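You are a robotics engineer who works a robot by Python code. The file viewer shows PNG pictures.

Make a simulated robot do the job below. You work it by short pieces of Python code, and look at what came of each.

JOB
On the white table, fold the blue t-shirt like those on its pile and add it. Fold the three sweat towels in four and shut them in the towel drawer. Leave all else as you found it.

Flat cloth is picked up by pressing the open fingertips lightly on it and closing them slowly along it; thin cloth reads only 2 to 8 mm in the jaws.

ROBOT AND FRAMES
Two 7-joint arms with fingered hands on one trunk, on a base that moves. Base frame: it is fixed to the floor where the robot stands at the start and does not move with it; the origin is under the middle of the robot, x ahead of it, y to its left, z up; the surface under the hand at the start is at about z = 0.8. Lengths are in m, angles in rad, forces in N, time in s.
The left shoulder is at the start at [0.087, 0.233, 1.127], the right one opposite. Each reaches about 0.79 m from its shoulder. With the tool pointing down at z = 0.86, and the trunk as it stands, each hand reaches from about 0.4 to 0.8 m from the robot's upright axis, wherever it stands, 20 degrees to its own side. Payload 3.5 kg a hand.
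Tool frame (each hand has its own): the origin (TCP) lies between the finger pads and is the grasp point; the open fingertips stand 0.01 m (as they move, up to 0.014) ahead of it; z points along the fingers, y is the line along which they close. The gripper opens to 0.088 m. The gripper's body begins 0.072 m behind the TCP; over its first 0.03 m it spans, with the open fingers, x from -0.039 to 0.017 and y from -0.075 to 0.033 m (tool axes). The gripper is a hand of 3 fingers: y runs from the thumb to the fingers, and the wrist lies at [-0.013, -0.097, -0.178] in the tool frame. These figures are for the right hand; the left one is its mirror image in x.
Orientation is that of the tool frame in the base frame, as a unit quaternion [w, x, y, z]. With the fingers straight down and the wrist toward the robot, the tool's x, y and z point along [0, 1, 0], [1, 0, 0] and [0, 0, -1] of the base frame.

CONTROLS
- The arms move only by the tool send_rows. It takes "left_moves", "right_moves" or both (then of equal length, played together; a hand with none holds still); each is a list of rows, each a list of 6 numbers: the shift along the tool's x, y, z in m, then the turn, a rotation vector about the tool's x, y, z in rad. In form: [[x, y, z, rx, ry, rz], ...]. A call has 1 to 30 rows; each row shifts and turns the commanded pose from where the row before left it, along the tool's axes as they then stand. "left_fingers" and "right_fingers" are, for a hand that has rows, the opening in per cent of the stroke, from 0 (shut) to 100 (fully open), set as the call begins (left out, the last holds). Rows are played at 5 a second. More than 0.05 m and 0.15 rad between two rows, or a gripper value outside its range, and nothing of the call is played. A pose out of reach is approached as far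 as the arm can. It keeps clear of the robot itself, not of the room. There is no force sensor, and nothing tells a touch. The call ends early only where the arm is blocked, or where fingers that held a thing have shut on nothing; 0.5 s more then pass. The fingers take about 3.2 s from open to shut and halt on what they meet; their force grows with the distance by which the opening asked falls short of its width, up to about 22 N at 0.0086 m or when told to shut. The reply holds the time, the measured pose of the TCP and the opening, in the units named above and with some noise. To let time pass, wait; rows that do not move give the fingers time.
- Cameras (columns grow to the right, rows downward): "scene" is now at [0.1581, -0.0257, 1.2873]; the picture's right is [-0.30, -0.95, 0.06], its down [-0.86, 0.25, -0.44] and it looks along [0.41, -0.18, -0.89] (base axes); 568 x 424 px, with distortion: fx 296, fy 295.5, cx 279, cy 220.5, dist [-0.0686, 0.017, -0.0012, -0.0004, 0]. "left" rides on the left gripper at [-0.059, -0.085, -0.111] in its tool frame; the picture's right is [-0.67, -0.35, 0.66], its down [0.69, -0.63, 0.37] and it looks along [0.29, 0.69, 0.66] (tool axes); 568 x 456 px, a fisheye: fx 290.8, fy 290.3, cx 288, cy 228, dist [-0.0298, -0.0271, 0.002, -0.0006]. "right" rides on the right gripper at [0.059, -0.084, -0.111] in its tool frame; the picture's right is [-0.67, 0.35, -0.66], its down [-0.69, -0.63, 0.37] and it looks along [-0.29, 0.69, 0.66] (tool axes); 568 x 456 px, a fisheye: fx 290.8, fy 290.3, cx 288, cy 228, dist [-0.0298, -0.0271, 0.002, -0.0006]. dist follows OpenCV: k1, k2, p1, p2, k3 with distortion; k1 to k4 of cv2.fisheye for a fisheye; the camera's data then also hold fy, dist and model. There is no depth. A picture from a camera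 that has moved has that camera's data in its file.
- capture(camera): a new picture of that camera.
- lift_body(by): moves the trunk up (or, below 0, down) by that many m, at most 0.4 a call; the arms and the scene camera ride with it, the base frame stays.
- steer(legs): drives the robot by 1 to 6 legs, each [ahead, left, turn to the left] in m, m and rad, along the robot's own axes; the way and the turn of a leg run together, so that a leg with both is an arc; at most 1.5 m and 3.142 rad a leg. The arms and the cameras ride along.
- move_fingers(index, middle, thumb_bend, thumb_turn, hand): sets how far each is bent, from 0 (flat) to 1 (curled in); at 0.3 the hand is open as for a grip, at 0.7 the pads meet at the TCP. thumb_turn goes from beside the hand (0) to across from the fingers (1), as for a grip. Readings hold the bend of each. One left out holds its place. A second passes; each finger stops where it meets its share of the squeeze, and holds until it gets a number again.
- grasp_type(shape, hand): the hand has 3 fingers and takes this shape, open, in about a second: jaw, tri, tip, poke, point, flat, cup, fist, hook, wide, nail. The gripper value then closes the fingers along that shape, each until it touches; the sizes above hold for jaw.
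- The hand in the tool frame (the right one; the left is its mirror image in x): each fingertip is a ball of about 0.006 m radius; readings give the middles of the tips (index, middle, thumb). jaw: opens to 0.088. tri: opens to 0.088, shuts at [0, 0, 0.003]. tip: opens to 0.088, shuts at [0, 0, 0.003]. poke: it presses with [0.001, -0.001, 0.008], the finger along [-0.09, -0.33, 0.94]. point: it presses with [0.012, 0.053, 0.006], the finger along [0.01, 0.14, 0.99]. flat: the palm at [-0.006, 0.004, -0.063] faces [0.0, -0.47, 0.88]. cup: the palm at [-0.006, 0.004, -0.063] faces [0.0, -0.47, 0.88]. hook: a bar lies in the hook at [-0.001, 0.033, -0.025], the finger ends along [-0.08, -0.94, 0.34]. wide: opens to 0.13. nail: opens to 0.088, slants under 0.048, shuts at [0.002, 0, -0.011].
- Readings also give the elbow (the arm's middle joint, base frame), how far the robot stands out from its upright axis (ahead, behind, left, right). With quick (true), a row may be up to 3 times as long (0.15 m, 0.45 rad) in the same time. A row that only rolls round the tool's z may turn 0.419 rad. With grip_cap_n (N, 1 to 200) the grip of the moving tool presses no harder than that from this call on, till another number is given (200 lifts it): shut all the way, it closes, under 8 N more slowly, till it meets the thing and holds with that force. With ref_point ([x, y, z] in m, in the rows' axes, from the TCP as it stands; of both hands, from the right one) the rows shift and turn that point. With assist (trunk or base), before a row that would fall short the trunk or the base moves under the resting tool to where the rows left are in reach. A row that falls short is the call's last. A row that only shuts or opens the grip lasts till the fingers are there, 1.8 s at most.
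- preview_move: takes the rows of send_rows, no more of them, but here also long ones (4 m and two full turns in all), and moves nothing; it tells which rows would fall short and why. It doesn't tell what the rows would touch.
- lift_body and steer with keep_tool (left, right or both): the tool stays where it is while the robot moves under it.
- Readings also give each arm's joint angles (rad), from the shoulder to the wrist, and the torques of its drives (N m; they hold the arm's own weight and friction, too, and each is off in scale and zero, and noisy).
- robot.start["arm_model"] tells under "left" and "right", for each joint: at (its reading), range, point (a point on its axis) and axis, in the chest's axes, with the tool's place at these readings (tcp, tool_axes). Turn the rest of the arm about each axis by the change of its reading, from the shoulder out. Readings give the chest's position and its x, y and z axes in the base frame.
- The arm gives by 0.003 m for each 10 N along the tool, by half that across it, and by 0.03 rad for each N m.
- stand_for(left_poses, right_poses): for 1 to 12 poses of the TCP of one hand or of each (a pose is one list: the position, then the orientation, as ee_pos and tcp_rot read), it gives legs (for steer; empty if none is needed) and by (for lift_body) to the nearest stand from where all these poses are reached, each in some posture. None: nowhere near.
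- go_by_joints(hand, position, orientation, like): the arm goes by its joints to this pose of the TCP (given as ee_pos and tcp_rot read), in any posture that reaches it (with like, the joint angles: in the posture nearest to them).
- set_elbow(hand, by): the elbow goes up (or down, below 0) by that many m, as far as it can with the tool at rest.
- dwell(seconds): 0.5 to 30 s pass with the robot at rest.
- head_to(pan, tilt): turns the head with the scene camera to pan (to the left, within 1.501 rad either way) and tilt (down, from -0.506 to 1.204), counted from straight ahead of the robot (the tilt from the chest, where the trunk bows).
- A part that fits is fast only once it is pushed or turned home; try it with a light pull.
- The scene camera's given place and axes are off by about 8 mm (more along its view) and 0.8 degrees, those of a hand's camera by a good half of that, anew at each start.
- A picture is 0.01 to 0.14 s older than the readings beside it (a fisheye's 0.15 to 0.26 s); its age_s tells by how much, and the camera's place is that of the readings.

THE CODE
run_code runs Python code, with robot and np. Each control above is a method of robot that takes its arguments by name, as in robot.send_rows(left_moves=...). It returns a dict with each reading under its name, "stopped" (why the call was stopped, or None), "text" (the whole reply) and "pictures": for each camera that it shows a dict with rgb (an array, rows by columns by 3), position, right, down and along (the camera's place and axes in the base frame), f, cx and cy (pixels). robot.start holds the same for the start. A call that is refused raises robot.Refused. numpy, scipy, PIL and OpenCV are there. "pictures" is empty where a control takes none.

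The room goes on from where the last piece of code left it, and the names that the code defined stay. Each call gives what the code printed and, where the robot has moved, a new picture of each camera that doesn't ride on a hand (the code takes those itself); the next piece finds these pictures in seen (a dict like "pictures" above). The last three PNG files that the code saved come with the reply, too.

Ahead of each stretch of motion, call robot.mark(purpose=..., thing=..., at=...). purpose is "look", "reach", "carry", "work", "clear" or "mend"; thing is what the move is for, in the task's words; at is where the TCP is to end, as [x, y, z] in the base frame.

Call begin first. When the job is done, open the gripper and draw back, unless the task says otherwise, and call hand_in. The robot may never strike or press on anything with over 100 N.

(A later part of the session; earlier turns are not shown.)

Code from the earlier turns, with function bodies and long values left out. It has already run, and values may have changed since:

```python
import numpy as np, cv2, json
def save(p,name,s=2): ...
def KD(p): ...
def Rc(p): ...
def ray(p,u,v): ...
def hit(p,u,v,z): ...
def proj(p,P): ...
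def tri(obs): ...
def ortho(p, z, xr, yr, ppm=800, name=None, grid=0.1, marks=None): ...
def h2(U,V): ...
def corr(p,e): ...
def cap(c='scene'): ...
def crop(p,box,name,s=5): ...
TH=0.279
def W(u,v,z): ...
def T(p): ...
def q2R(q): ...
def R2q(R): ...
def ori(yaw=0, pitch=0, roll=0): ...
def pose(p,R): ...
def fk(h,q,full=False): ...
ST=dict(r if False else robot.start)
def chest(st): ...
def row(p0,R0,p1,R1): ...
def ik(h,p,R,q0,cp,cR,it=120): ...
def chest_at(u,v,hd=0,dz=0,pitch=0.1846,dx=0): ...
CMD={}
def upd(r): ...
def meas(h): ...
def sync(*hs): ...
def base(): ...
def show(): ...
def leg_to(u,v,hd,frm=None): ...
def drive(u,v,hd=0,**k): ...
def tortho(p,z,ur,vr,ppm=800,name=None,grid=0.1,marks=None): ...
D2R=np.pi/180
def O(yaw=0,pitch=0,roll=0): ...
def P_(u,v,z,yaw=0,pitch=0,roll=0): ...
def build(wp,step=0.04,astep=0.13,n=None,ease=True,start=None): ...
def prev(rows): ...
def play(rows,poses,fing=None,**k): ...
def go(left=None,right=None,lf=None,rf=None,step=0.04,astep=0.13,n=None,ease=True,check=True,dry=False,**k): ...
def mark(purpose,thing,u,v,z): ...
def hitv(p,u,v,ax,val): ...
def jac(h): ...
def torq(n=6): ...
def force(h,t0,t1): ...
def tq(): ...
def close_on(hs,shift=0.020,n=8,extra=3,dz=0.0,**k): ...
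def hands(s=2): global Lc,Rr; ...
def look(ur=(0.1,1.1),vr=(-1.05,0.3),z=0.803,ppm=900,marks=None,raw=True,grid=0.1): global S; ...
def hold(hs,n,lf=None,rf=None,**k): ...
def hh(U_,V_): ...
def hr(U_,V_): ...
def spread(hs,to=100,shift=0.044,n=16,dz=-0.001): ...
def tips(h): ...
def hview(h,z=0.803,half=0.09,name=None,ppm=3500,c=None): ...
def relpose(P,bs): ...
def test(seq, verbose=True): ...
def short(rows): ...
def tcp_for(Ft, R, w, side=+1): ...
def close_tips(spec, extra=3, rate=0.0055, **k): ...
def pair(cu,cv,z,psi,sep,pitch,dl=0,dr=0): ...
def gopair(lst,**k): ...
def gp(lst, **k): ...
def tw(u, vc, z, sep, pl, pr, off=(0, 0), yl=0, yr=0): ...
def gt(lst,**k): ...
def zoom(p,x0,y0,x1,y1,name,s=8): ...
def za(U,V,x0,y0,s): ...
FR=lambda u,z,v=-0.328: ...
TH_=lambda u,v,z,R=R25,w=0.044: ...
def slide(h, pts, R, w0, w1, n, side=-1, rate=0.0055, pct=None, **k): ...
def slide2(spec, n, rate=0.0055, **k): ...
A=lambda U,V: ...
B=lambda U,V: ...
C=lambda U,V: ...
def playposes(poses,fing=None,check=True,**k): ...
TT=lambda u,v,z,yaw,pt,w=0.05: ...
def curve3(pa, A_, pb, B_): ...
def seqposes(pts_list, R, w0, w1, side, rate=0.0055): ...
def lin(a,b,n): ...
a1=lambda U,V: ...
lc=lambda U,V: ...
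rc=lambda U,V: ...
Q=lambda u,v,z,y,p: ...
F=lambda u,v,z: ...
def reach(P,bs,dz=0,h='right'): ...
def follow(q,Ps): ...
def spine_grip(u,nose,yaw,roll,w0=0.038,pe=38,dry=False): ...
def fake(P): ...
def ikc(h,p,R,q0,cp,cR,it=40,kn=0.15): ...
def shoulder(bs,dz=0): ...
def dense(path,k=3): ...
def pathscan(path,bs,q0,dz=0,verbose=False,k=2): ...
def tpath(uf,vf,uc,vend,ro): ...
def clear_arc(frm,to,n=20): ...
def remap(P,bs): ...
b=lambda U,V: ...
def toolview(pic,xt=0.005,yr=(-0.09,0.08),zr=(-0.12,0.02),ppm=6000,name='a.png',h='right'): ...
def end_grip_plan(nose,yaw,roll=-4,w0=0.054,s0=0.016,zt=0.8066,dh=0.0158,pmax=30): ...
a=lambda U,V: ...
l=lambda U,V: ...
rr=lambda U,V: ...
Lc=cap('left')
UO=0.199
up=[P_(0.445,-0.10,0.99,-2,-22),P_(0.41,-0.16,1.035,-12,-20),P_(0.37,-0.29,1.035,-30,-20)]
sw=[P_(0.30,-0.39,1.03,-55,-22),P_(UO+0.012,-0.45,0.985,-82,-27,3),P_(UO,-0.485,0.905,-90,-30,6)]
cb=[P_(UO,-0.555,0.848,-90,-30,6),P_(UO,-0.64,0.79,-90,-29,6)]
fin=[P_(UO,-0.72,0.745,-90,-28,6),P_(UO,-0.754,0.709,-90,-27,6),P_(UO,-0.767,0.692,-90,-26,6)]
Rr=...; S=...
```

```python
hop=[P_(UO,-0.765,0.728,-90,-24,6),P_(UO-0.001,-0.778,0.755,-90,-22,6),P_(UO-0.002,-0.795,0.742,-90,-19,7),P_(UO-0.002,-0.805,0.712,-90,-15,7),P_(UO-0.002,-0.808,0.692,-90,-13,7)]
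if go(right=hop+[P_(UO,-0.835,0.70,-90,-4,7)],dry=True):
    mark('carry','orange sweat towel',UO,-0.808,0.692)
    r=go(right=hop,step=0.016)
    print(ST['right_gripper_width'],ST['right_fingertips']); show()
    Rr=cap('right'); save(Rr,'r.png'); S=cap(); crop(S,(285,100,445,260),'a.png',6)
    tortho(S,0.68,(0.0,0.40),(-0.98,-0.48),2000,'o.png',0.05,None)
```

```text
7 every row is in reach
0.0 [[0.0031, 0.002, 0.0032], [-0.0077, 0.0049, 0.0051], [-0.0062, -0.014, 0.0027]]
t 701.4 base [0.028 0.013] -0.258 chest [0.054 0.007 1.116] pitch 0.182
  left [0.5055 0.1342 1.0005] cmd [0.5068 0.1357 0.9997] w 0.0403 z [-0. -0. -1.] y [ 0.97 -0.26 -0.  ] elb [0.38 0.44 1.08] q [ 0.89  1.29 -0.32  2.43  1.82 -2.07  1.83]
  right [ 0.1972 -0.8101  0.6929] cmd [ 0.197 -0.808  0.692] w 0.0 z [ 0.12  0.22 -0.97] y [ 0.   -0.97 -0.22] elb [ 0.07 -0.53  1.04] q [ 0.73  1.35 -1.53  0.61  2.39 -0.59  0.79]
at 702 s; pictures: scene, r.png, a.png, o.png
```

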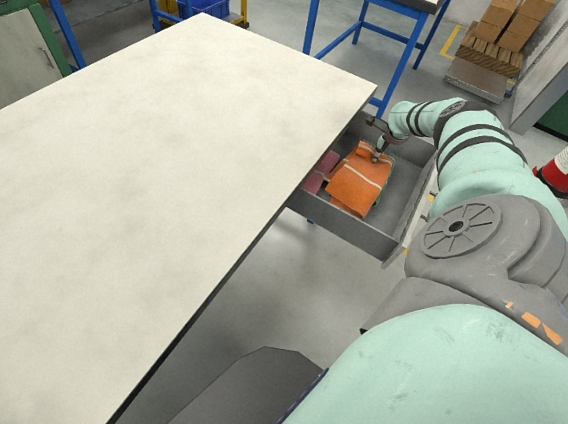

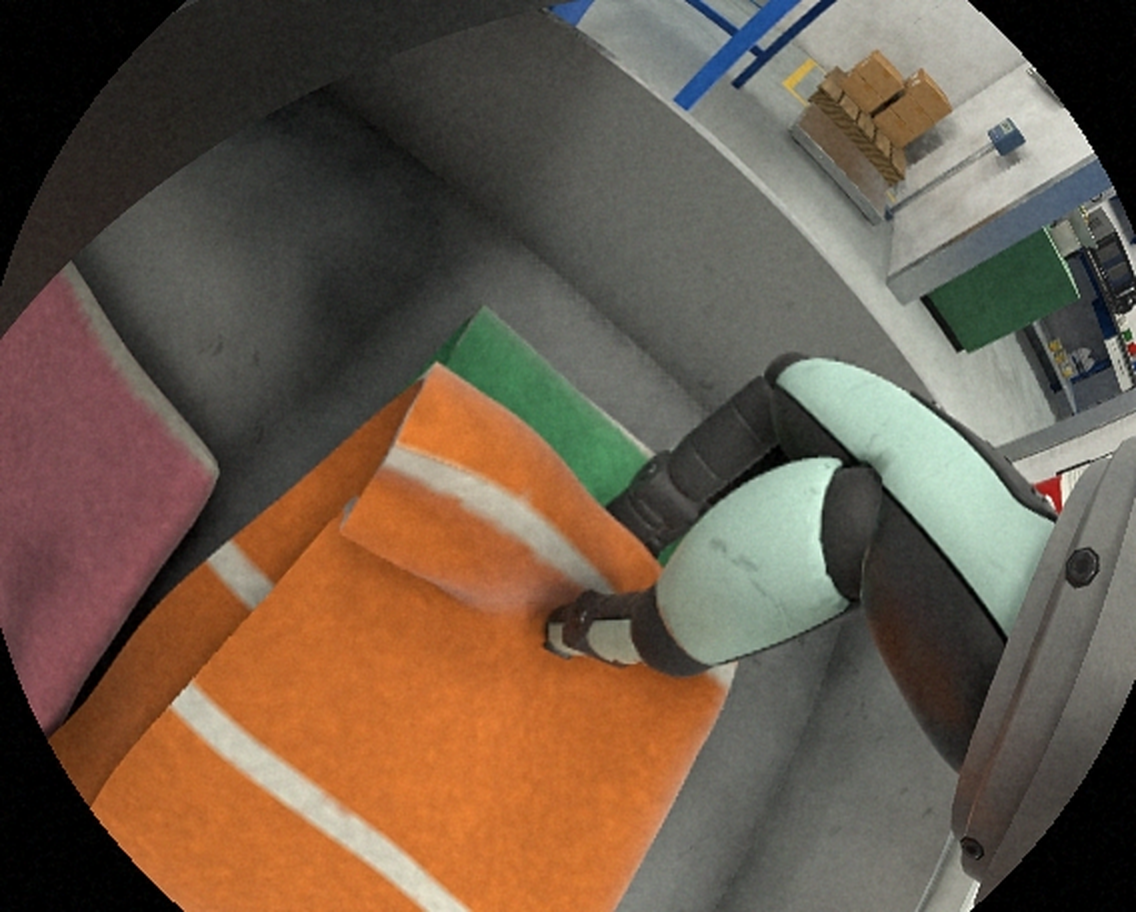

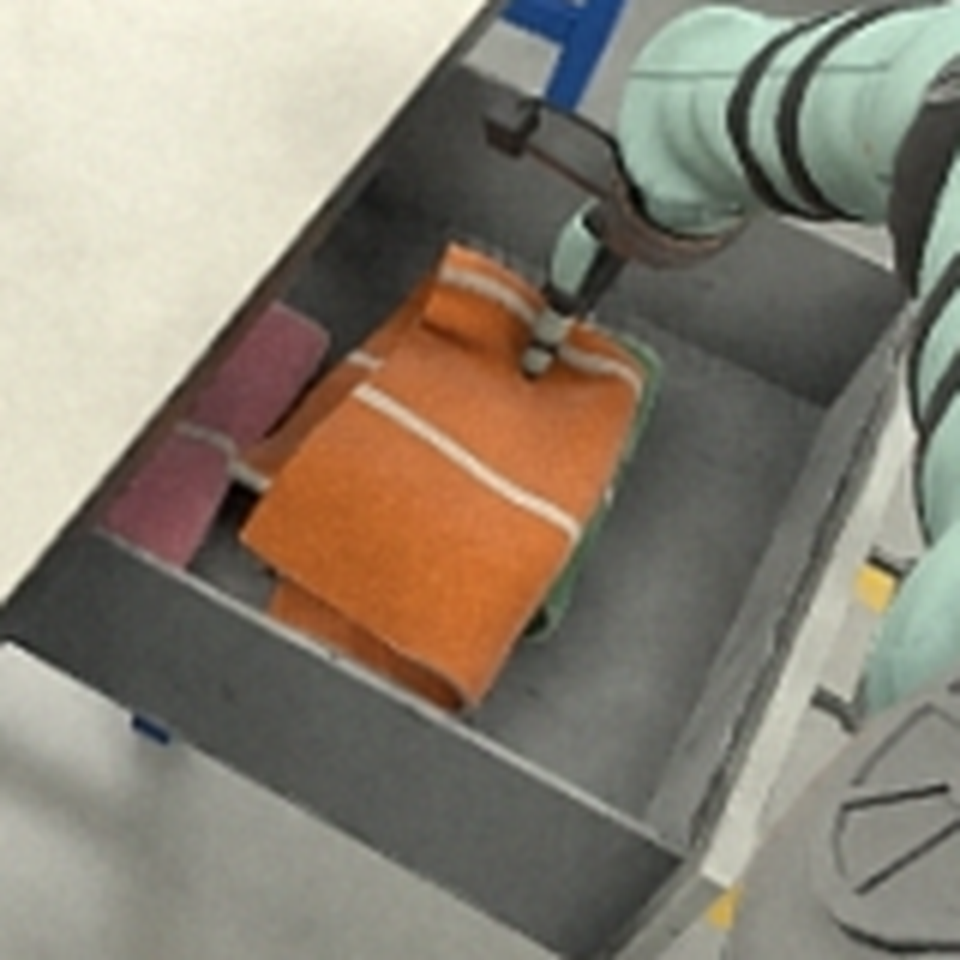

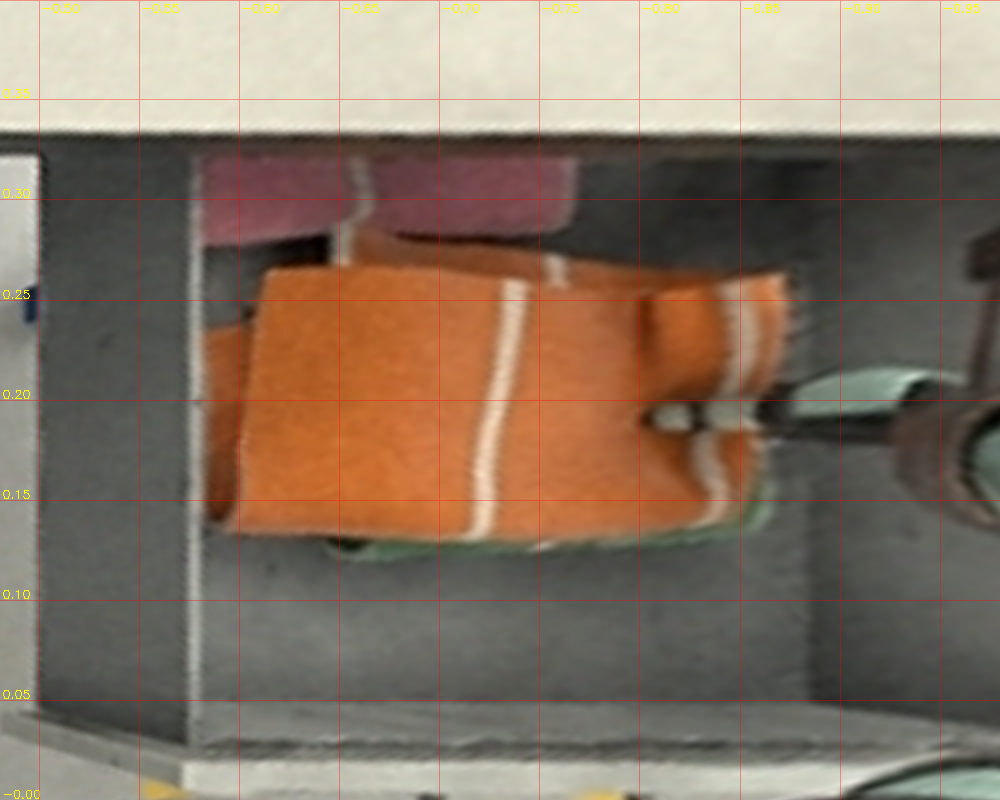

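```python
a=lambda U,V:(S,*za(U,V,285,100,6)); rr=lambda U,V:(Rr,*h2(U,V))
print('green far crease corner',hitv(*rr(485,307),2,0.668).round(3),hitv(*rr(645,455),2,0.668).round(3))
print('green near crease corner',hitv(*a(660,358),2,0.668).round(3),'hem corner',hitv(*a(540,640),2,0.655).round(3),hitv(*a(540,640),2,0.648).round(3))
for nm,obs in dict(pink=[a(328,335),rr(218,470)],stripeTop=[a(360,388),rr(182,692)],stripe2=[a(352,355),rr(217,550)]).items():
    X,e=tri(obs); print(nm,np.round(T(X),4),np.round(e,4))
print('right wall foot',hitv(*rr(690,378),2,0.644).round(3),hitv(*rr(520,235),2,0.644).round(3),'back foot',hitv(*rr(330,92),2,0.644).round(3))
print('handle',hitv(*a(815,700),2,0.697).round(3),hitv(*a(855,722),2,0.697).round(3),'panel top',hitv(*a(718,880),2,0.759).round(3),'left rim',hitv(*a(400,690),2,0.742).round(3),hitv(*a(683,855),2,0.742).round(3))
print('pink spine',[hitv(*a(*p),2,0.66).round(3) for p in [(188,565),(215,510),(240,462),(290,405)]])
```

```text
green far crease corner [ 0.262 -0.873  0.668] [ 0.187 -0.871  0.668]
green near crease corner [ 0.136 -0.877  0.668] hem corner [ 0.122 -0.669  0.655] [ 0.121 -0.675  0.648]
pink [ 0.2885 -0.7746  0.6688] [0.0012 0.0012]
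stripeTop [ 0.2564 -0.7257  0.6919] [0.0003 0.0003]
stripe2 [ 0.2712 -0.7578  0.6796] [0. 0.]
right wall foot [ 0.178 -0.939  0.644] [ 0.278 -0.934  0.644] back foot [ 0.402 -0.932  0.644]
handle [ 0.005 -0.676  0.697] [-0.014 -0.676  0.697] panel top [ 0.029 -0.508  0.759] left rim [ 0.165 -0.529  0.742] [ 0.041 -0.525  0.742]
pink spine [array([ 0.28 , -0.602,  0.66 ]), array([ 0.285, -0.64 ,  0.66 ]), array([ 0.289, -0.675,  0.66 ]), array([ 0.286, -0.726,  0.66 ])]
at 702 s; pictures: none, as the robot has not moved
```

```python
VO=-0.629
drag=[P_(0.197,-0.848,0.695,-90,-2,7)]
peel=[P_(0.197,-0.825,0.75,-90,-10,6),P_(0.197,-0.775,0.815,-90,-18,4),P_(0.195,-0.715,0.865,-88,-22,2),P_(0.18,-0.665,0.93,-78,-22,0)]
ov=[P_(0.11,-0.635,0.975,-45,-20),P_(0.02,VO,0.975,-10,-20),P_(-0.008,VO,0.93,0,-22)]
cb2=[P_(0.06,VO,0.893,0,-24),P_(0.135,VO,0.845,0,-22)]
fin2=[P_(0.195,VO,0.765,0,-14),P_(0.232,VO,0.70,0,-4),P_(0.25,VO,0.667,0,0)]
go(right=drag,dry=True); go(right=drag+peel+ov,step=0.049,astep=0.148,ease=False,dry=True); go(right=drag+peel+ov+cb2+fin2,step=0.049,astep=0.148,ease=False,dry=True)
b_,h_=base(); print(pathscan(drag+peel+ov+cb2+fin2,(*T(b_)[:2],(h_-TH)/D2R),np.array(ST['right_joint angles']),verbose=True))
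```

```text
2 every row is in reach
20 every row is in reach
29 every row is in reach
[ 0.197 -0.848  0.695] [ 0.68  1.3  -1.43  0.54  2.01 -0.43  0.97] 0.0004 [ 0.08 -0.53  1.03] 0.592
[ 0.197 -0.825  0.75 ] [ 0.6   1.51 -1.16  0.83  1.95 -0.69  1.09] 0.0002 [ 0.04 -0.54  1.08] 0.57
[ 0.197 -0.775  0.815] [ 0.53  1.75 -1.04  1.16  2.05 -0.9   1.22] 0.0002 [ 0.01 -0.54  1.15] 0.531
[ 0.195 -0.715  0.865] [ 0.52  1.98 -1.03  1.47  2.13 -0.96  1.31] 0.0002 [-0.01 -0.52  1.21] 0.48
[ 0.18  -0.665  0.93 ] [ 0.7   2.22 -1.14  1.74  2.18 -1.    1.2 ] 0.0002 [-0.04 -0.49  1.27] 0.427
[ 0.11  -0.635  0.975] [ 1.21  2.48 -1.53  1.9   2.28 -1.05  0.44] 0.0003 [-0.12 -0.44  1.27] 0.391
[ 0.02  -0.629  0.975] [ 1.01  2.54 -1.66  1.75  2.83 -1.06 -0.73] 0.0348 [-0.1  -0.42  1.3 ] 0.404
[-0.008 -0.629  0.93 ] [ 1.02  2.54 -1.81  1.79  2.83 -0.96 -1.04] 0.0111 [-0.11 -0.42  1.29] 0.409
[ 0.06  -0.629  0.893] [ 1.34  2.41 -1.88  1.84  2.42 -0.97 -0.6 ] 0.0004 [-0.12 -0.46  1.24] 0.405
[ 0.135 -0.629  0.845] [ 1.33  2.17 -1.92  1.79  2.34 -0.77 -0.52] 0.0005 [-0.07 -0.5   1.22] 0.419
[ 0.195 -0.629  0.765] [ 1.01  1.89 -1.78  1.65  2.68 -0.39 -0.95] 0.0003 [-0.   -0.53  1.18] 0.451
[ 0.232 -0.629  0.7  ] [-0.07  1.51 -0.47  1.45  2.33 -0.43 -0.82] 0.0 [-0.04 -0.53  1.07] 0.485
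[ 0.25  -0.629  0.667] [-0.08  1.2  -0.2   1.33  2.03 -0.61 -0.73] 0.0003 [-0.05 -0.51  0.99] 0.507
(0.03479768258934269, np.float64(0.029999999999999805), np.float64(0.39055055496255425), np.float64(0.592195974171575))
at 702 s; pictures: scene
```

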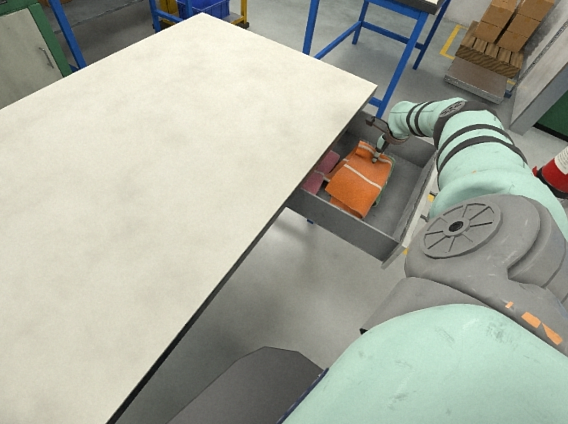

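```python
mark('mend','orange sweat towel',0.25,VO,0.667)
r=go(right=drag,step=0.012)
S=cap(); crop(S,(285,100,445,260),'b.png',6)
r=go(right=peel,step=0.02)
print(ST['right_gripper_width'],ST['right_fingertips']); show()
Rr=cap('right'); save(Rr,'r.png'); S=cap(); crop(S,(285,80,465,260),'a.png',5)
go(right=ov+cb2+fin2,step=0.03,dry=True)
```

```text
0.0 [[0.0039, 0.0011, 0.0036], [-0.0086, 0.0044, 0.0043], [-0.006, -0.0141, 0.0041]]
t 707.4 base [0.028 0.013] -0.258 chest [0.053 0.007 1.116] pitch 0.181
  left [0.5054 0.1341 1.0004] cmd [0.5068 0.1357 0.9997] w 0.0403 z [-0. -0. -1.] y [ 0.97 -0.26 -0.  ] elb [0.38 0.44 1.08] q [ 0.89  1.29 -0.32  2.43  1.82 -2.07  1.83]
  right [ 0.1794 -0.6669  0.9299] cmd [ 0.18  -0.665  0.93 ] w 0.0 z [-0.08  0.37 -0.93] y [ 0.19 -0.91 -0.37] elb [-0.06 -0.49  1.23] q [ 1.28  2.17 -1.57  1.73  2.05 -1.19  1.29]
26 right hand would fall short: row 9, 10 (row 9: joint 2 at its end (1 is at the shoulder); short by 0.016 m and 0.105 rad; another posture of the arm reaches the last pose; with assist the robot looks for a place from which the rows are in reach)
at 708 s; pictures: scene, b.png, r.png, a.png
```

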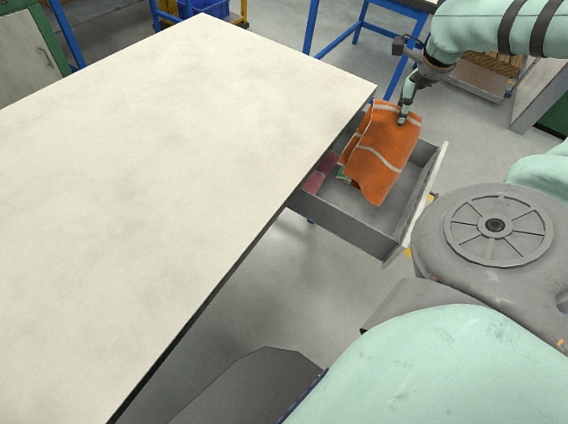

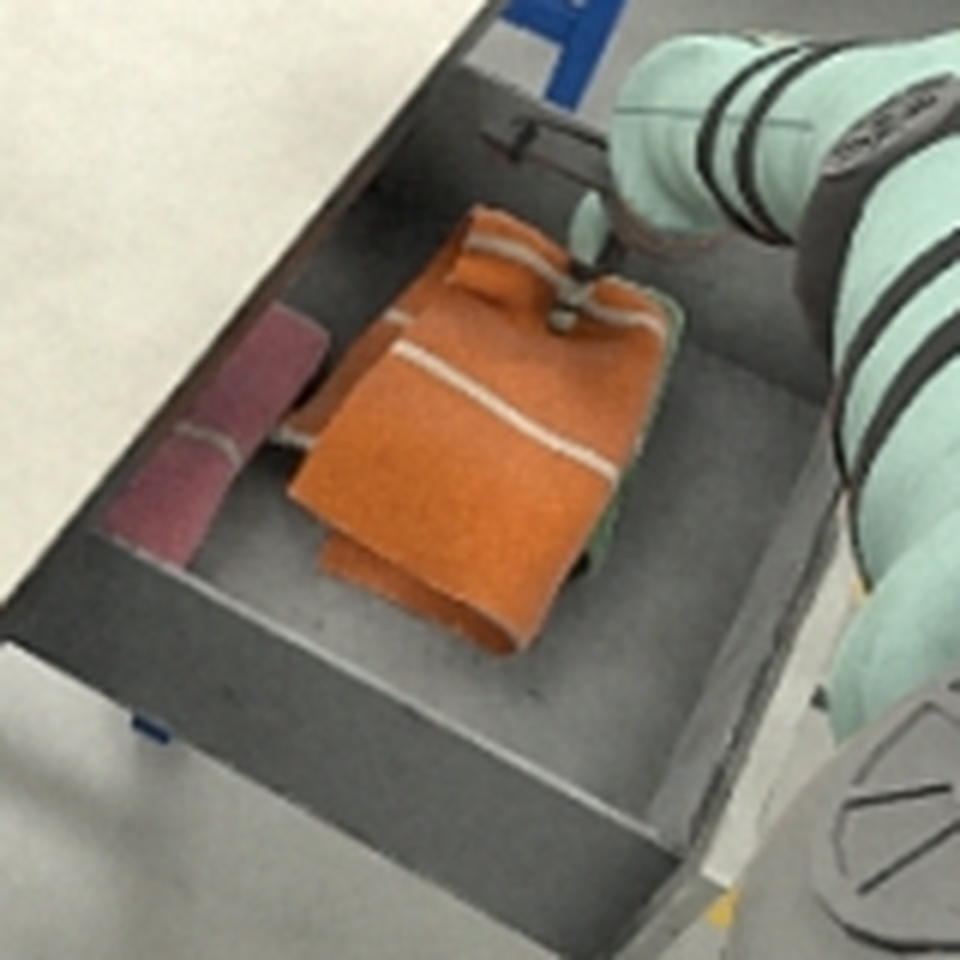

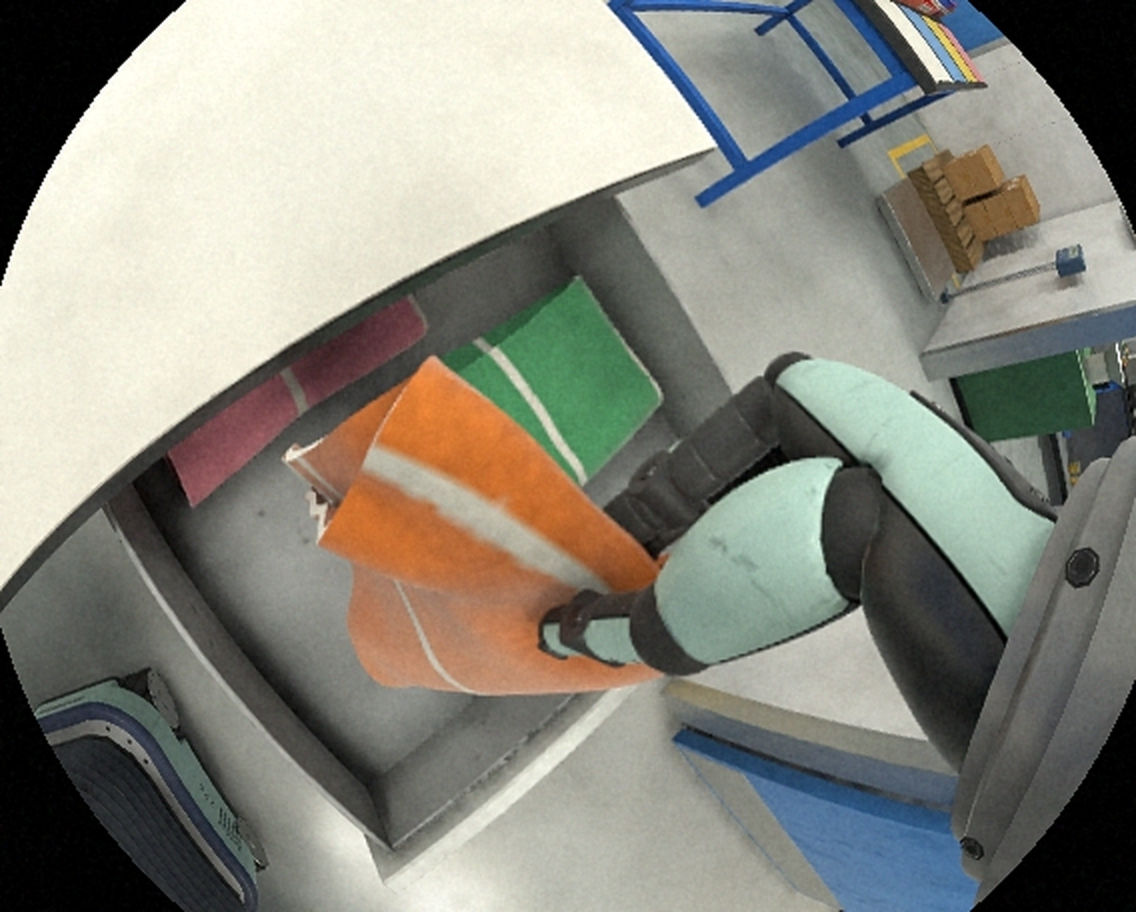

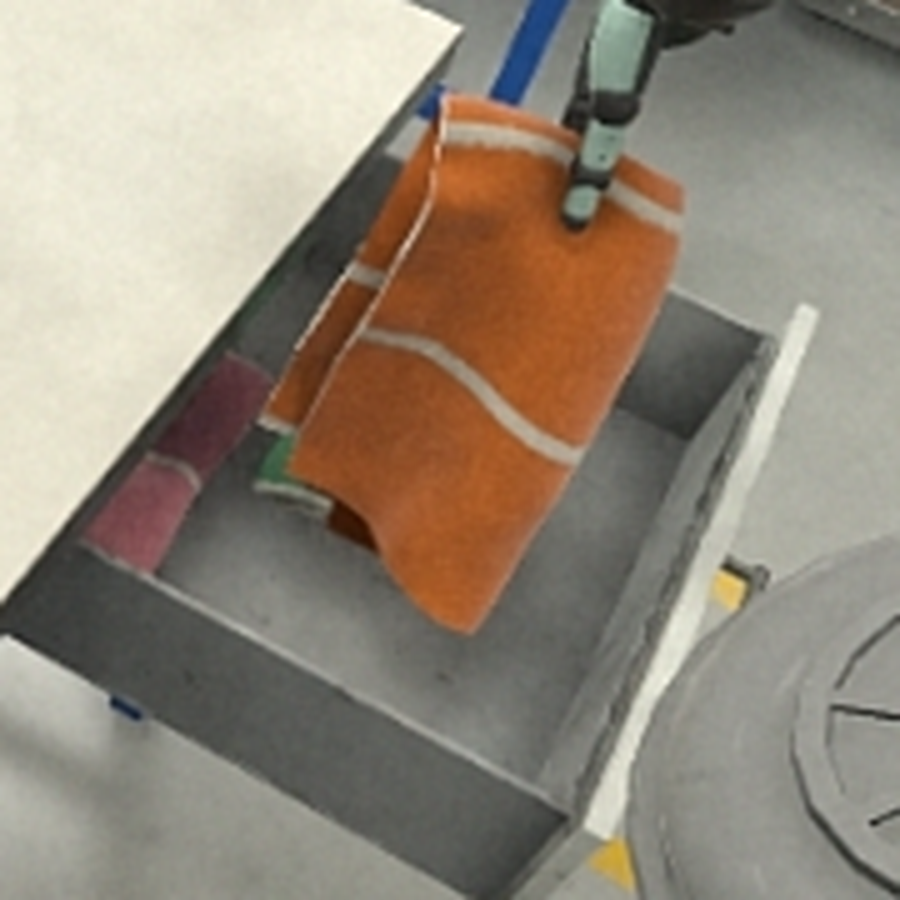

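```python
def variant(y0,p0,r0,z0=0.968):
    ov=[P_(0.11,-0.635,z0,(-78+y0)/2,(p0-22)/2,r0/2),P_(0.025,VO,z0,y0-8,p0,r0),P_(-0.003,VO,0.928,y0,p0,r0)]
    cb2=[P_(0.06,VO,0.893,y0*0.5,(p0-24)/2,r0*0.7),P_(0.135,VO,0.845,0,-22,r0*0.3)]
    return ov,cb2
for a_ in [(0,-22,-10),(-10,-22,0),(-10,-22,-8),(0,-10,0),(0,-35,0),(0,-10,-8),(-15,-15,-5)]:
    ov,cb2=variant(*a_); print(a_,end=' '); go(right=ov+cb2+fin2,step=0.03,dry=True)
```

```text
(0, -22, -10) 27 right hand would fall short: row 10, 11, 12 (row 10: joint 2 at its end (1 is at the shoulder); short by 0.016 m and 0.105 rad; another posture of the arm reaches the last pose; with assist the robot looks for a place from which the rows are in reach)
(-10, -22, 0) 25 right hand would fall short: row 9 (row 9: joint 2 at its end (1 is at the shoulder); short by 0.009 m and 0.052 rad; another posture of the arm reaches the last pose; with assist the robot looks for a place from which the rows are in reach)
(-10, -22, -8) 25 right hand would fall short: row 9, 10 (row 9: joint 2 at its end (1 is at the shoulder); short by 0.023 m and 0.122 rad; another posture of the arm reaches the last pose; with assist the robot looks for a place from which the rows are in reach)
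(0, -10, 0) 26 right hand would fall short: row 8, 9, 10, 11 (row 8: joint 2 at its end (1 is at the shoulder); short by 0.005 m and 0.035 rad; another posture of the arm reaches the last pose; with assist the robot looks for a place from which the rows are in reach)
(0, -35, 0) 26 every row is in reach
(0, -10, -8) 26 right hand would fall short: row 8, 9, 10, 11, 12 (row 8: joint 2 at its end (1 is at the shoulder); short by 0.009 m and 0.052 rad; another posture of the arm reaches the last pose; with assist the robot looks for a place from which the rows are in reach)
(-15, -15, -5) 24 right hand would fall short: row 7, 8, 9 (row 7: joint 2 at its end (1 is at the shoulder); short by 0.013 m and 0.052 rad; another posture of the arm reaches the last pose; with assist the robot looks for a place from which the rows are in reach)
at 709 s; pictures: scene
```

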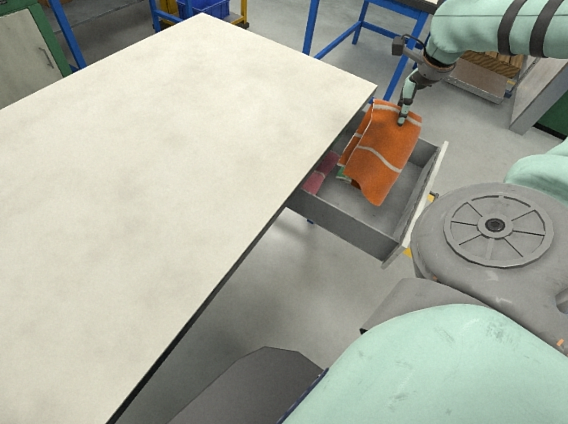

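```python
ov,cb2=variant(-3,-39,0)
cb2=[P_(0.065,VO,0.893,-1,-34),P_(0.135,VO,0.845,0,-27)]
if go(right=ov+cb2+fin2,step=0.03,dry=True) and go(right=ov+cb2,step=0.022,astep=0.11,dry=True):
    r=go(right=ov+cb2,step=0.022,astep=0.11)
    print(ST['right_gripper_width'],ST['right_fingertips']); show()
    Rr=cap('right'); save(Rr,'r.png'); S=cap(); crop(S,(285,80,465,260),'a.png',5)
    go(right=fin2,step=0.018,dry=True)
```

```text
26 every row is in reach
23 every row is in reach
0.0 [[0.004, 0.002, 0.0022], [-0.0073, 0.0031, 0.0042], [-0.0006, -0.0141, 0.004]]
t 714.3 base [0.028 0.013] -0.258 chest [0.054 0.007 1.115] pitch 0.182
  left [0.5056 0.1341 1.0005] cmd [0.5068 0.1357 0.9997] w 0.0403 z [-0. -0. -1.] y [ 0.97 -0.26 -0.  ] elb [0.38 0.44 1.08] q [ 0.89  1.29 -0.32  2.43  1.82 -2.07  1.83]
  right [ 0.1347 -0.6307  0.845 ] cmd [ 0.135 -0.629  0.845] w 0.0 z [-0.46  0.   -0.89] y [ 0.89 -0.   -0.46] elb [-0.07 -0.5   1.2 ] q [ 1.69  2.16 -2.15  1.74  2.19 -0.97 -0.32]
14 every row is in reach
at 714 s; pictures: scene, r.png, a.png
```

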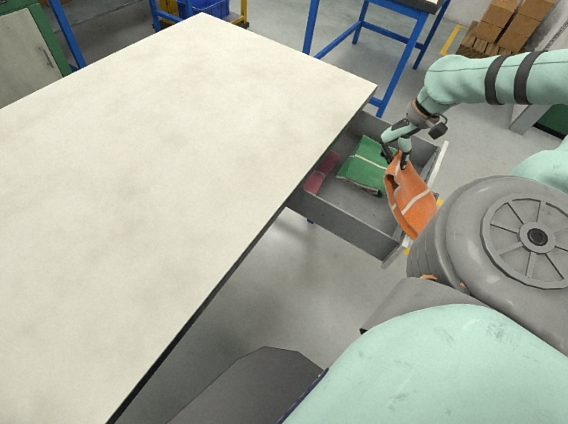

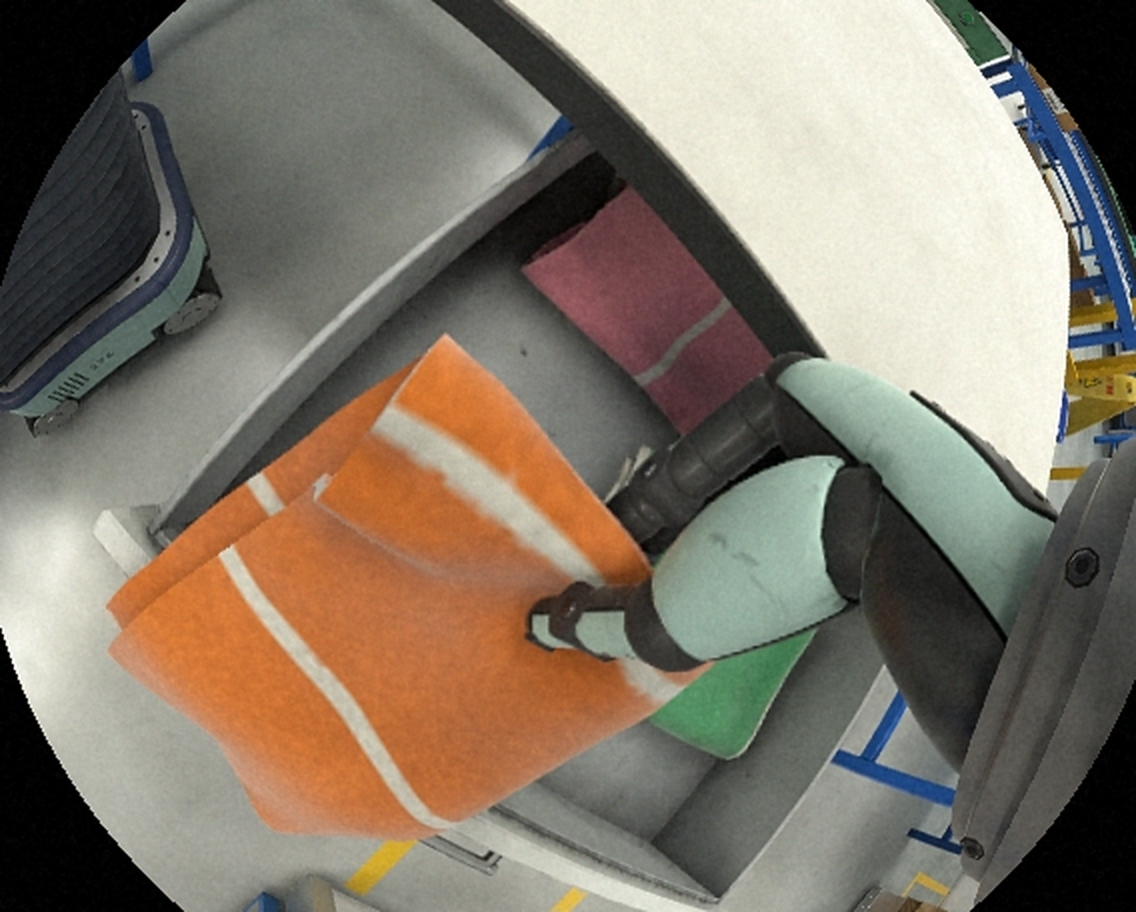

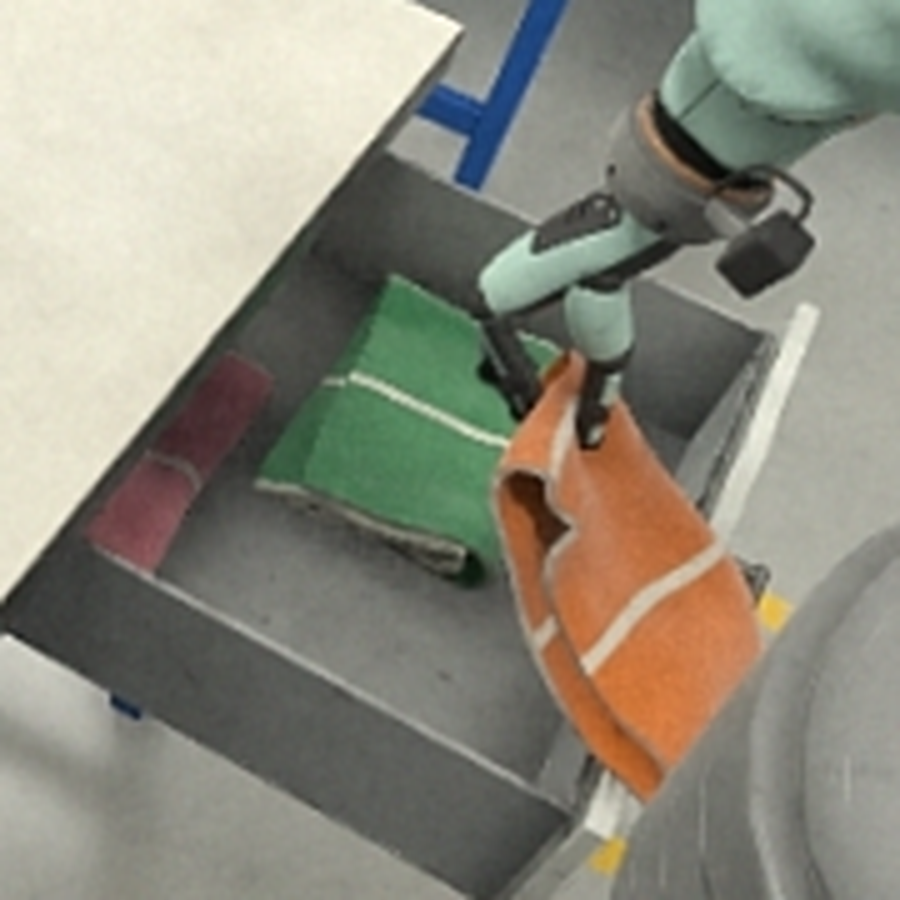

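```python
a=lambda U,V:(S,*za(U,V,285,80,5)); rr=lambda U,V:(Rr,*h2(U,V))
print('green hem',[hitv(*a(*p),2,z).round(3) for p,z in [((256,487),0.655),((330,518),0.648),((400,552),0.648),((470,587),0.65)]])
print('orange 2nd edge at panel',hitv(*a(615,775),2,0.762).round(3),hitv(*rr(128,582),2,0.762).round(3),'spine',hitv(*a(728,545),2,0.775).round(3),hitv(*rr(465,818),2,0.775).round(3))
print('wall corner',hitv(*rr(152,532),2,0.742).round(3))
for nm,obs in dict(stripeTop=[a(588,668),rr(226,552)],stripe2=[a(540,642),rr(254,478)],stripeSp=[a(722,547),rr(445,826)]).items():
    X,e=tri(obs); print(nm,np.round(T(X),4),np.round(e,4))
crop(S,(325,130,405,210),'a.png',12)
```

```text
green hem [array([ 0.261, -0.699,  0.655]), array([ 0.215, -0.712,  0.648]), array([ 0.169, -0.714,  0.648]), array([ 0.123, -0.713,  0.65 ])]
orange 2nd edge at panel [ 0.032 -0.54   0.762] [ 0.022 -0.535  0.762] spine [ 0.027 -0.699  0.775] [ 0.036 -0.698  0.775]
wall corner [ 0.039 -0.528  0.742]
stripeTop [ 0.0681 -0.5611  0.7923] [0.0003 0.0003]
stripe2 [ 0.093  -0.5535  0.8005] [0.0004 0.0004]
stripeSp [ 0.0295 -0.6915  0.7786] [0.0005 0.0005]
at 714 s; pictures: a.png
```

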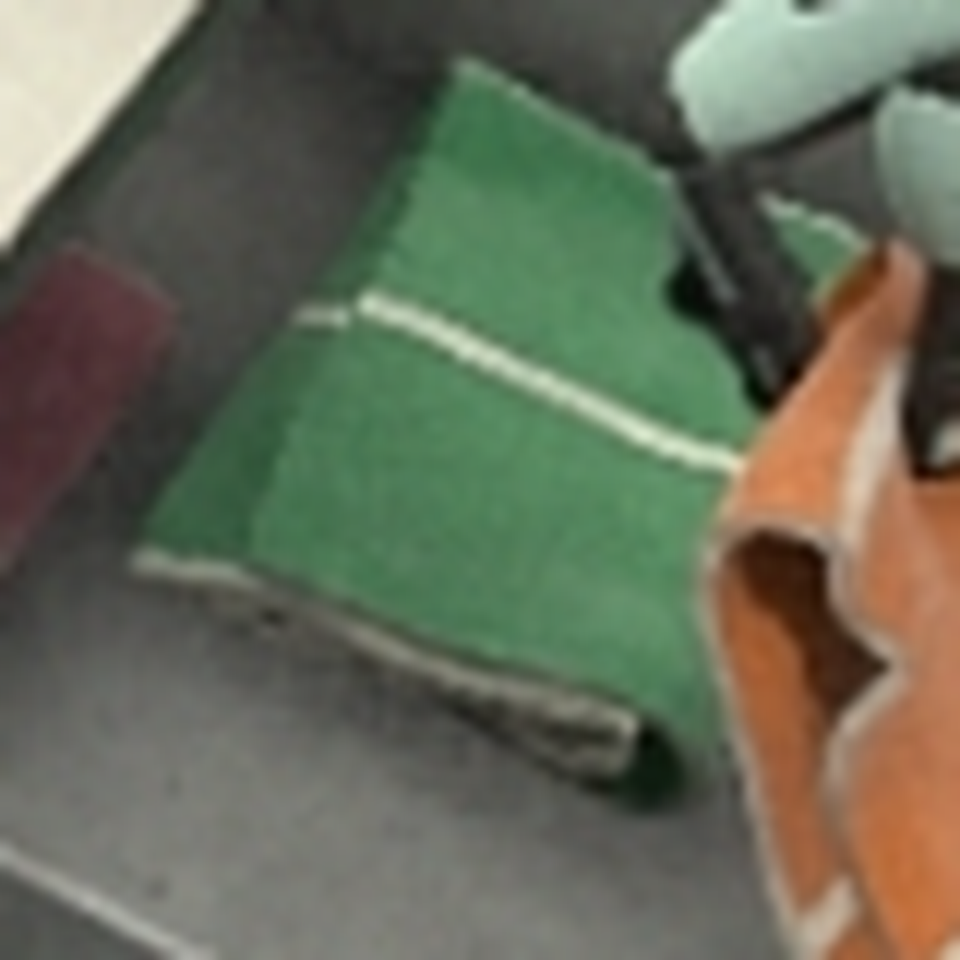

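```python
VO=-0.632
fin2=[P_(0.195,VO,0.768,0,-15),P_(0.232,VO,0.705,0,-4),P_(0.253,VO,0.668,0,0)]
if go(right=fin2,step=0.016,dry=True):
    t0=tq(); r=go(right=fin2,step=0.016)
    print(ST['right_gripper_width'],ST['right_fingertips']); show()
    Rr=cap('right'); save(Rr,'r.png'); S=cap(); crop(S,(285,100,445,260),'a.png',6)
    tortho(Rr,0.665,(0.0,0.40),(-0.8,-0.48),2400,'o.png',0.05,None)
```

```text
16 every row is in reach
0.0 [[0.0057, 0.0034, 0.0047], [-0.0085, 0.0043, 0.0039], [-0.001, -0.013, 0.0042]]
t 718.1 base [0.028 0.013] -0.258 chest [0.053 0.009 1.115] pitch 0.181
  left [0.5054 0.1353 1.0004] cmd [0.5068 0.1357 0.9997] w 0.0403 z [-0. -0. -1.] y [ 0.97 -0.26 -0.  ] elb [0.38 0.44 1.08] q [ 0.89  1.29 -0.32  2.42  1.82 -2.07  1.83]
  right [ 0.2531 -0.6337  0.6718] cmd [ 0.253 -0.632  0.668] w 0.0 z [-0. -0. -1.] y [ 1.  0. -0.] elb [-0.02 -0.53  1.05] q [ 0.14  1.44 -0.72  1.3   2.67 -0.4  -1.18]
at 718 s; pictures: scene, r.png, a.png, o.png
```

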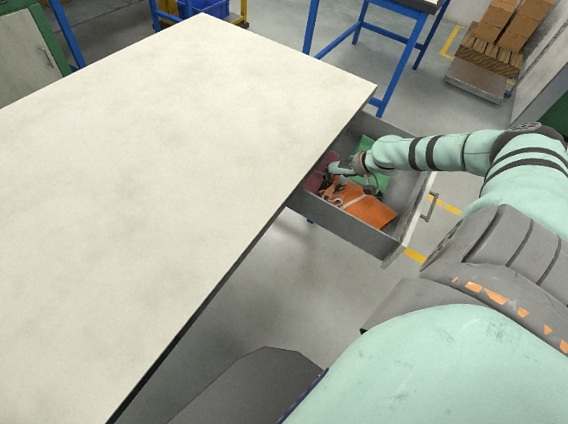

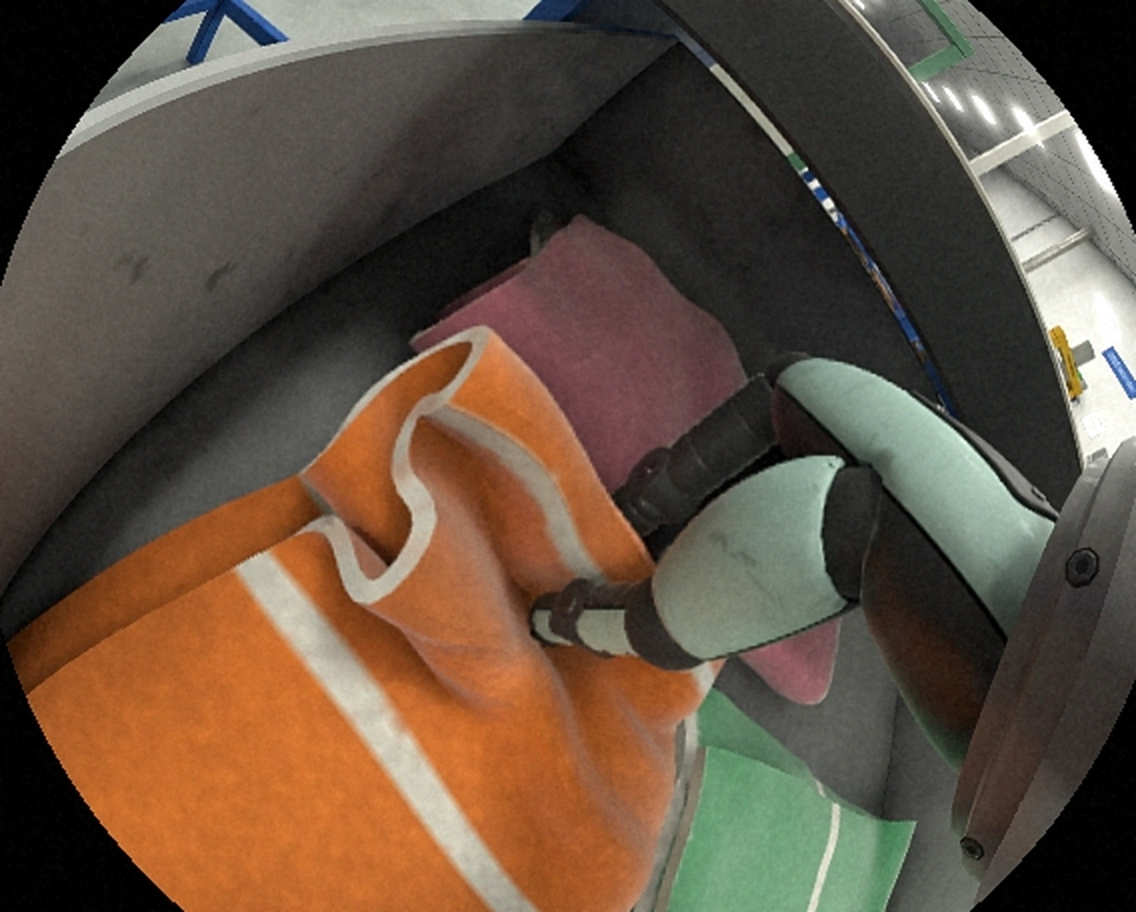

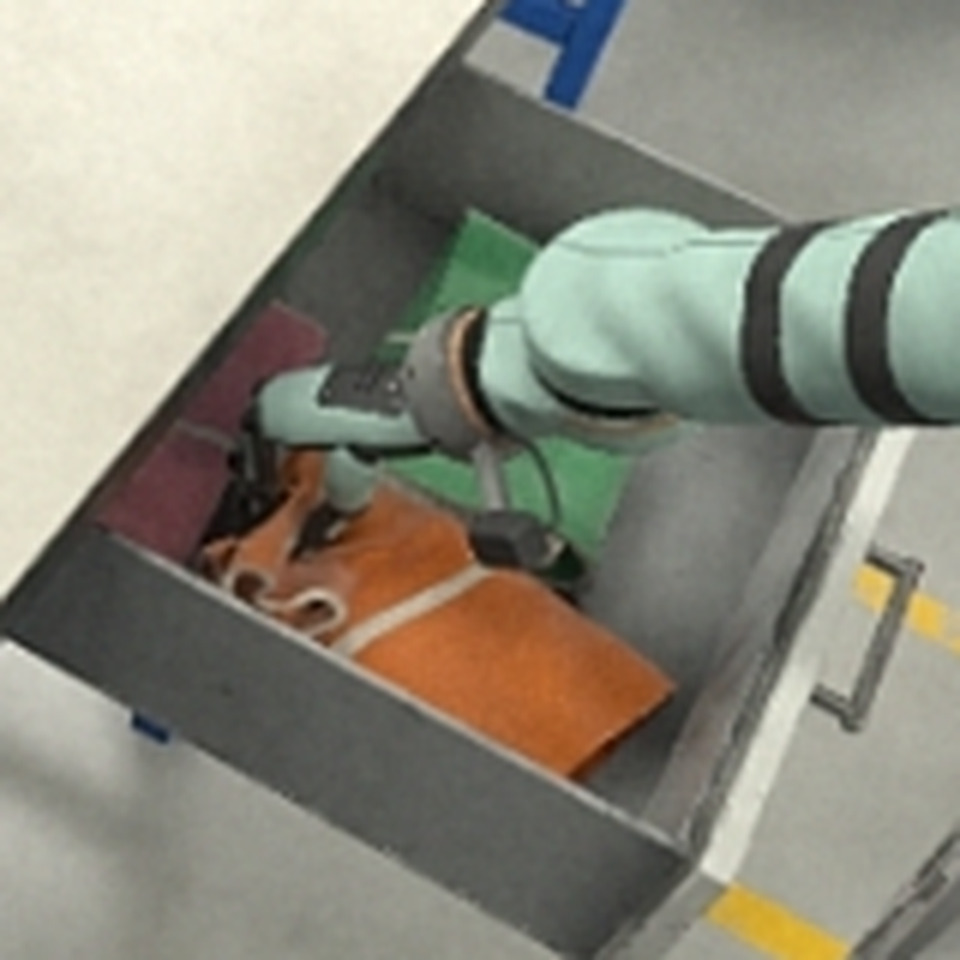

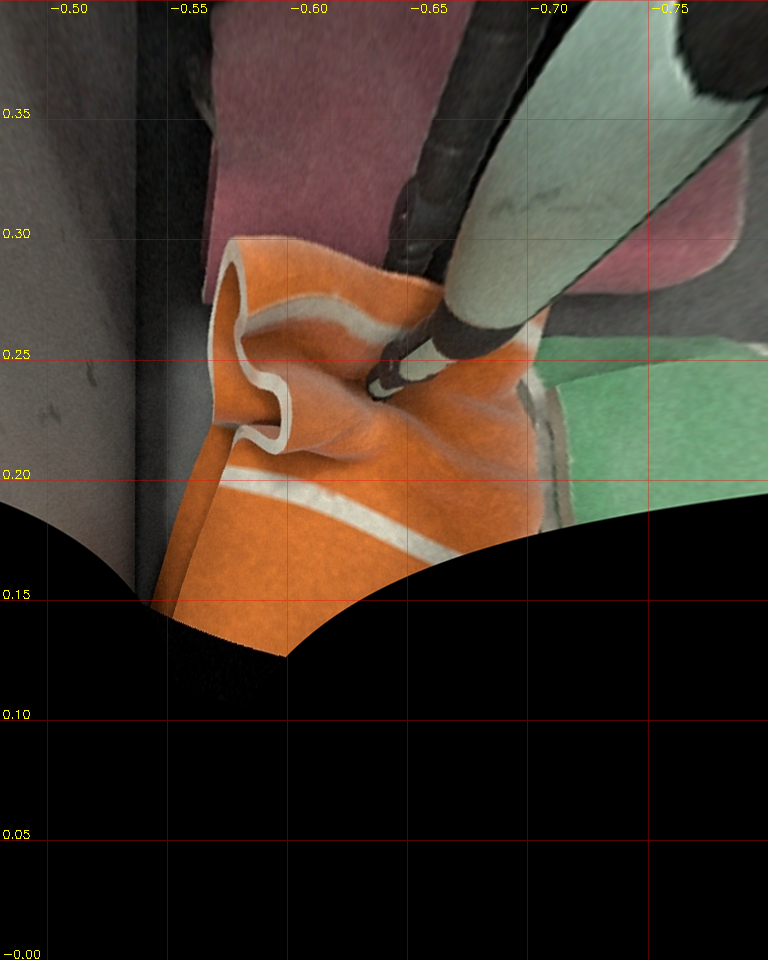

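```python
BACK=np.array([(0.012,0.006),(0.027,-0.005),(0.043,-0.022),(0.045,-0.062),(0.036,-0.073),(0.021,-0.087),(0.0,-0.101),(-0.02,-0.11),(-0.018,-0.125),(-0.028,-0.15),(-0.045,-0.18)])
def edge_clear(path,extra=0.0):
    pts=np.concatenate([np.linspace(a,b,6) for a,b in zip(BACK[:-1],BACK[1:])]); pts=pts+np.outer(np.clip((pts[:,1]+0.062)/0.06,0,1),[extra,0]); out=[]
    for p,R in dense([CMD['right']]+list(path),4):
        X=np.array([T(p+R@np.array([x,y,z])) for y,z in pts for x in(-0.024,0.018)])
        du=np.maximum(0.298-X[:,0],0); dz=np.maximum(np.maximum(0.763-X[:,2],X[:,2]-0.80),0); out.append(np.hypot(du,dz).min())
    return np.round(out,3)
st=[P_(0.243,VO,0.686,6,-12,0),P_(0.24,VO,0.68,12,-25,0)]
print(edge_clear(st))
if go(right=st,step=0.01,astep=0.09,dry=True) and edge_clear(st).min()>0.007:
    r=go(right=st,step=0.01,astep=0.09)
    print(ST['right_gripper_width'],ST['right_fingertips']); show()
    Rr=cap('right'); save(Rr,'r.png'); S=cap(); crop(S,(285,100,445,260),'a.png',6)
    tortho(Rr,0.665,(0.0,0.40),(-0.8,-0.48),2400,'o.png',0.05,None)
```

```text
[0.022 0.019 0.015 0.012 0.009 0.008 0.007 0.006 0.006]
8 every row is in reach
at 718 s; pictures: scene
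```

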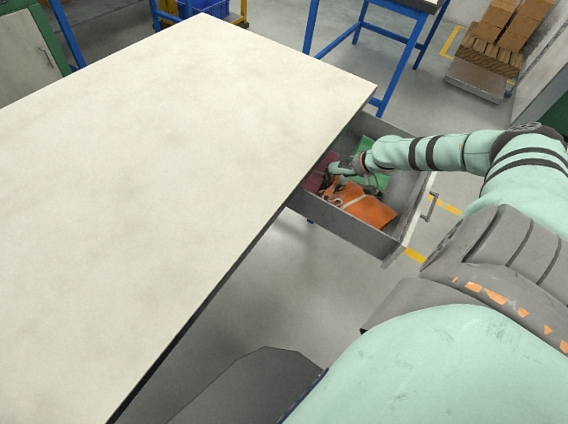

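```python
st=[P_(0.238,VO,0.685,6,-11,0),P_(0.235,VO,0.678,11,-23,0)]
print(edge_clear(st))
if go(right=st,step=0.01,astep=0.09,dry=True) and edge_clear(st).min()>0.010:
    r=go(right=st,step=0.01,astep=0.09)
    print(ST['right_gripper_width'],ST['right_fingertips']); show()
    Rr=cap('right'); save(Rr,'r.png'); S=cap(); crop(S,(285,100,445,260),'a.png',6)
    tortho(Rr,0.665,(0.0,0.40),(-0.8,-0.48),2400,'o.png',0.05,None)
```

```text
[0.022 0.02  0.018 0.016 0.015 0.014 0.014 0.013 0.012]
7 every row is in reach
0.0 [[0.0047, 0.0025, 0.0026], [-0.0082, 0.0024, 0.0037], [-0.0004, -0.0141, 0.004]]
t 719.9 base [0.028 0.013] -0.258 chest [0.055 0.007 1.114] pitch 0.184
  left [0.5057 0.1343 1.0004] cmd [0.5068 0.1357 0.9997] w 0.0403 z [-0. -0. -1.] y [ 0.97 -0.26 -0.  ] elb [0.38 0.44 1.08] q [ 0.9   1.3  -0.32  2.43  1.83 -2.07  1.83]
  right [ 0.2355 -0.6337  0.6787] cmd [ 0.235 -0.632  0.678] w 0.0 z [-0.38 -0.08 -0.92] y [ 0.9   0.18 -0.39] elb [ 0.03 -0.54  1.07] q [ 0.49  1.5  -1.04  1.29  2.16 -0.75 -0.58]
at 720 s; pictures: scene, r.png, a.png, o.png
```

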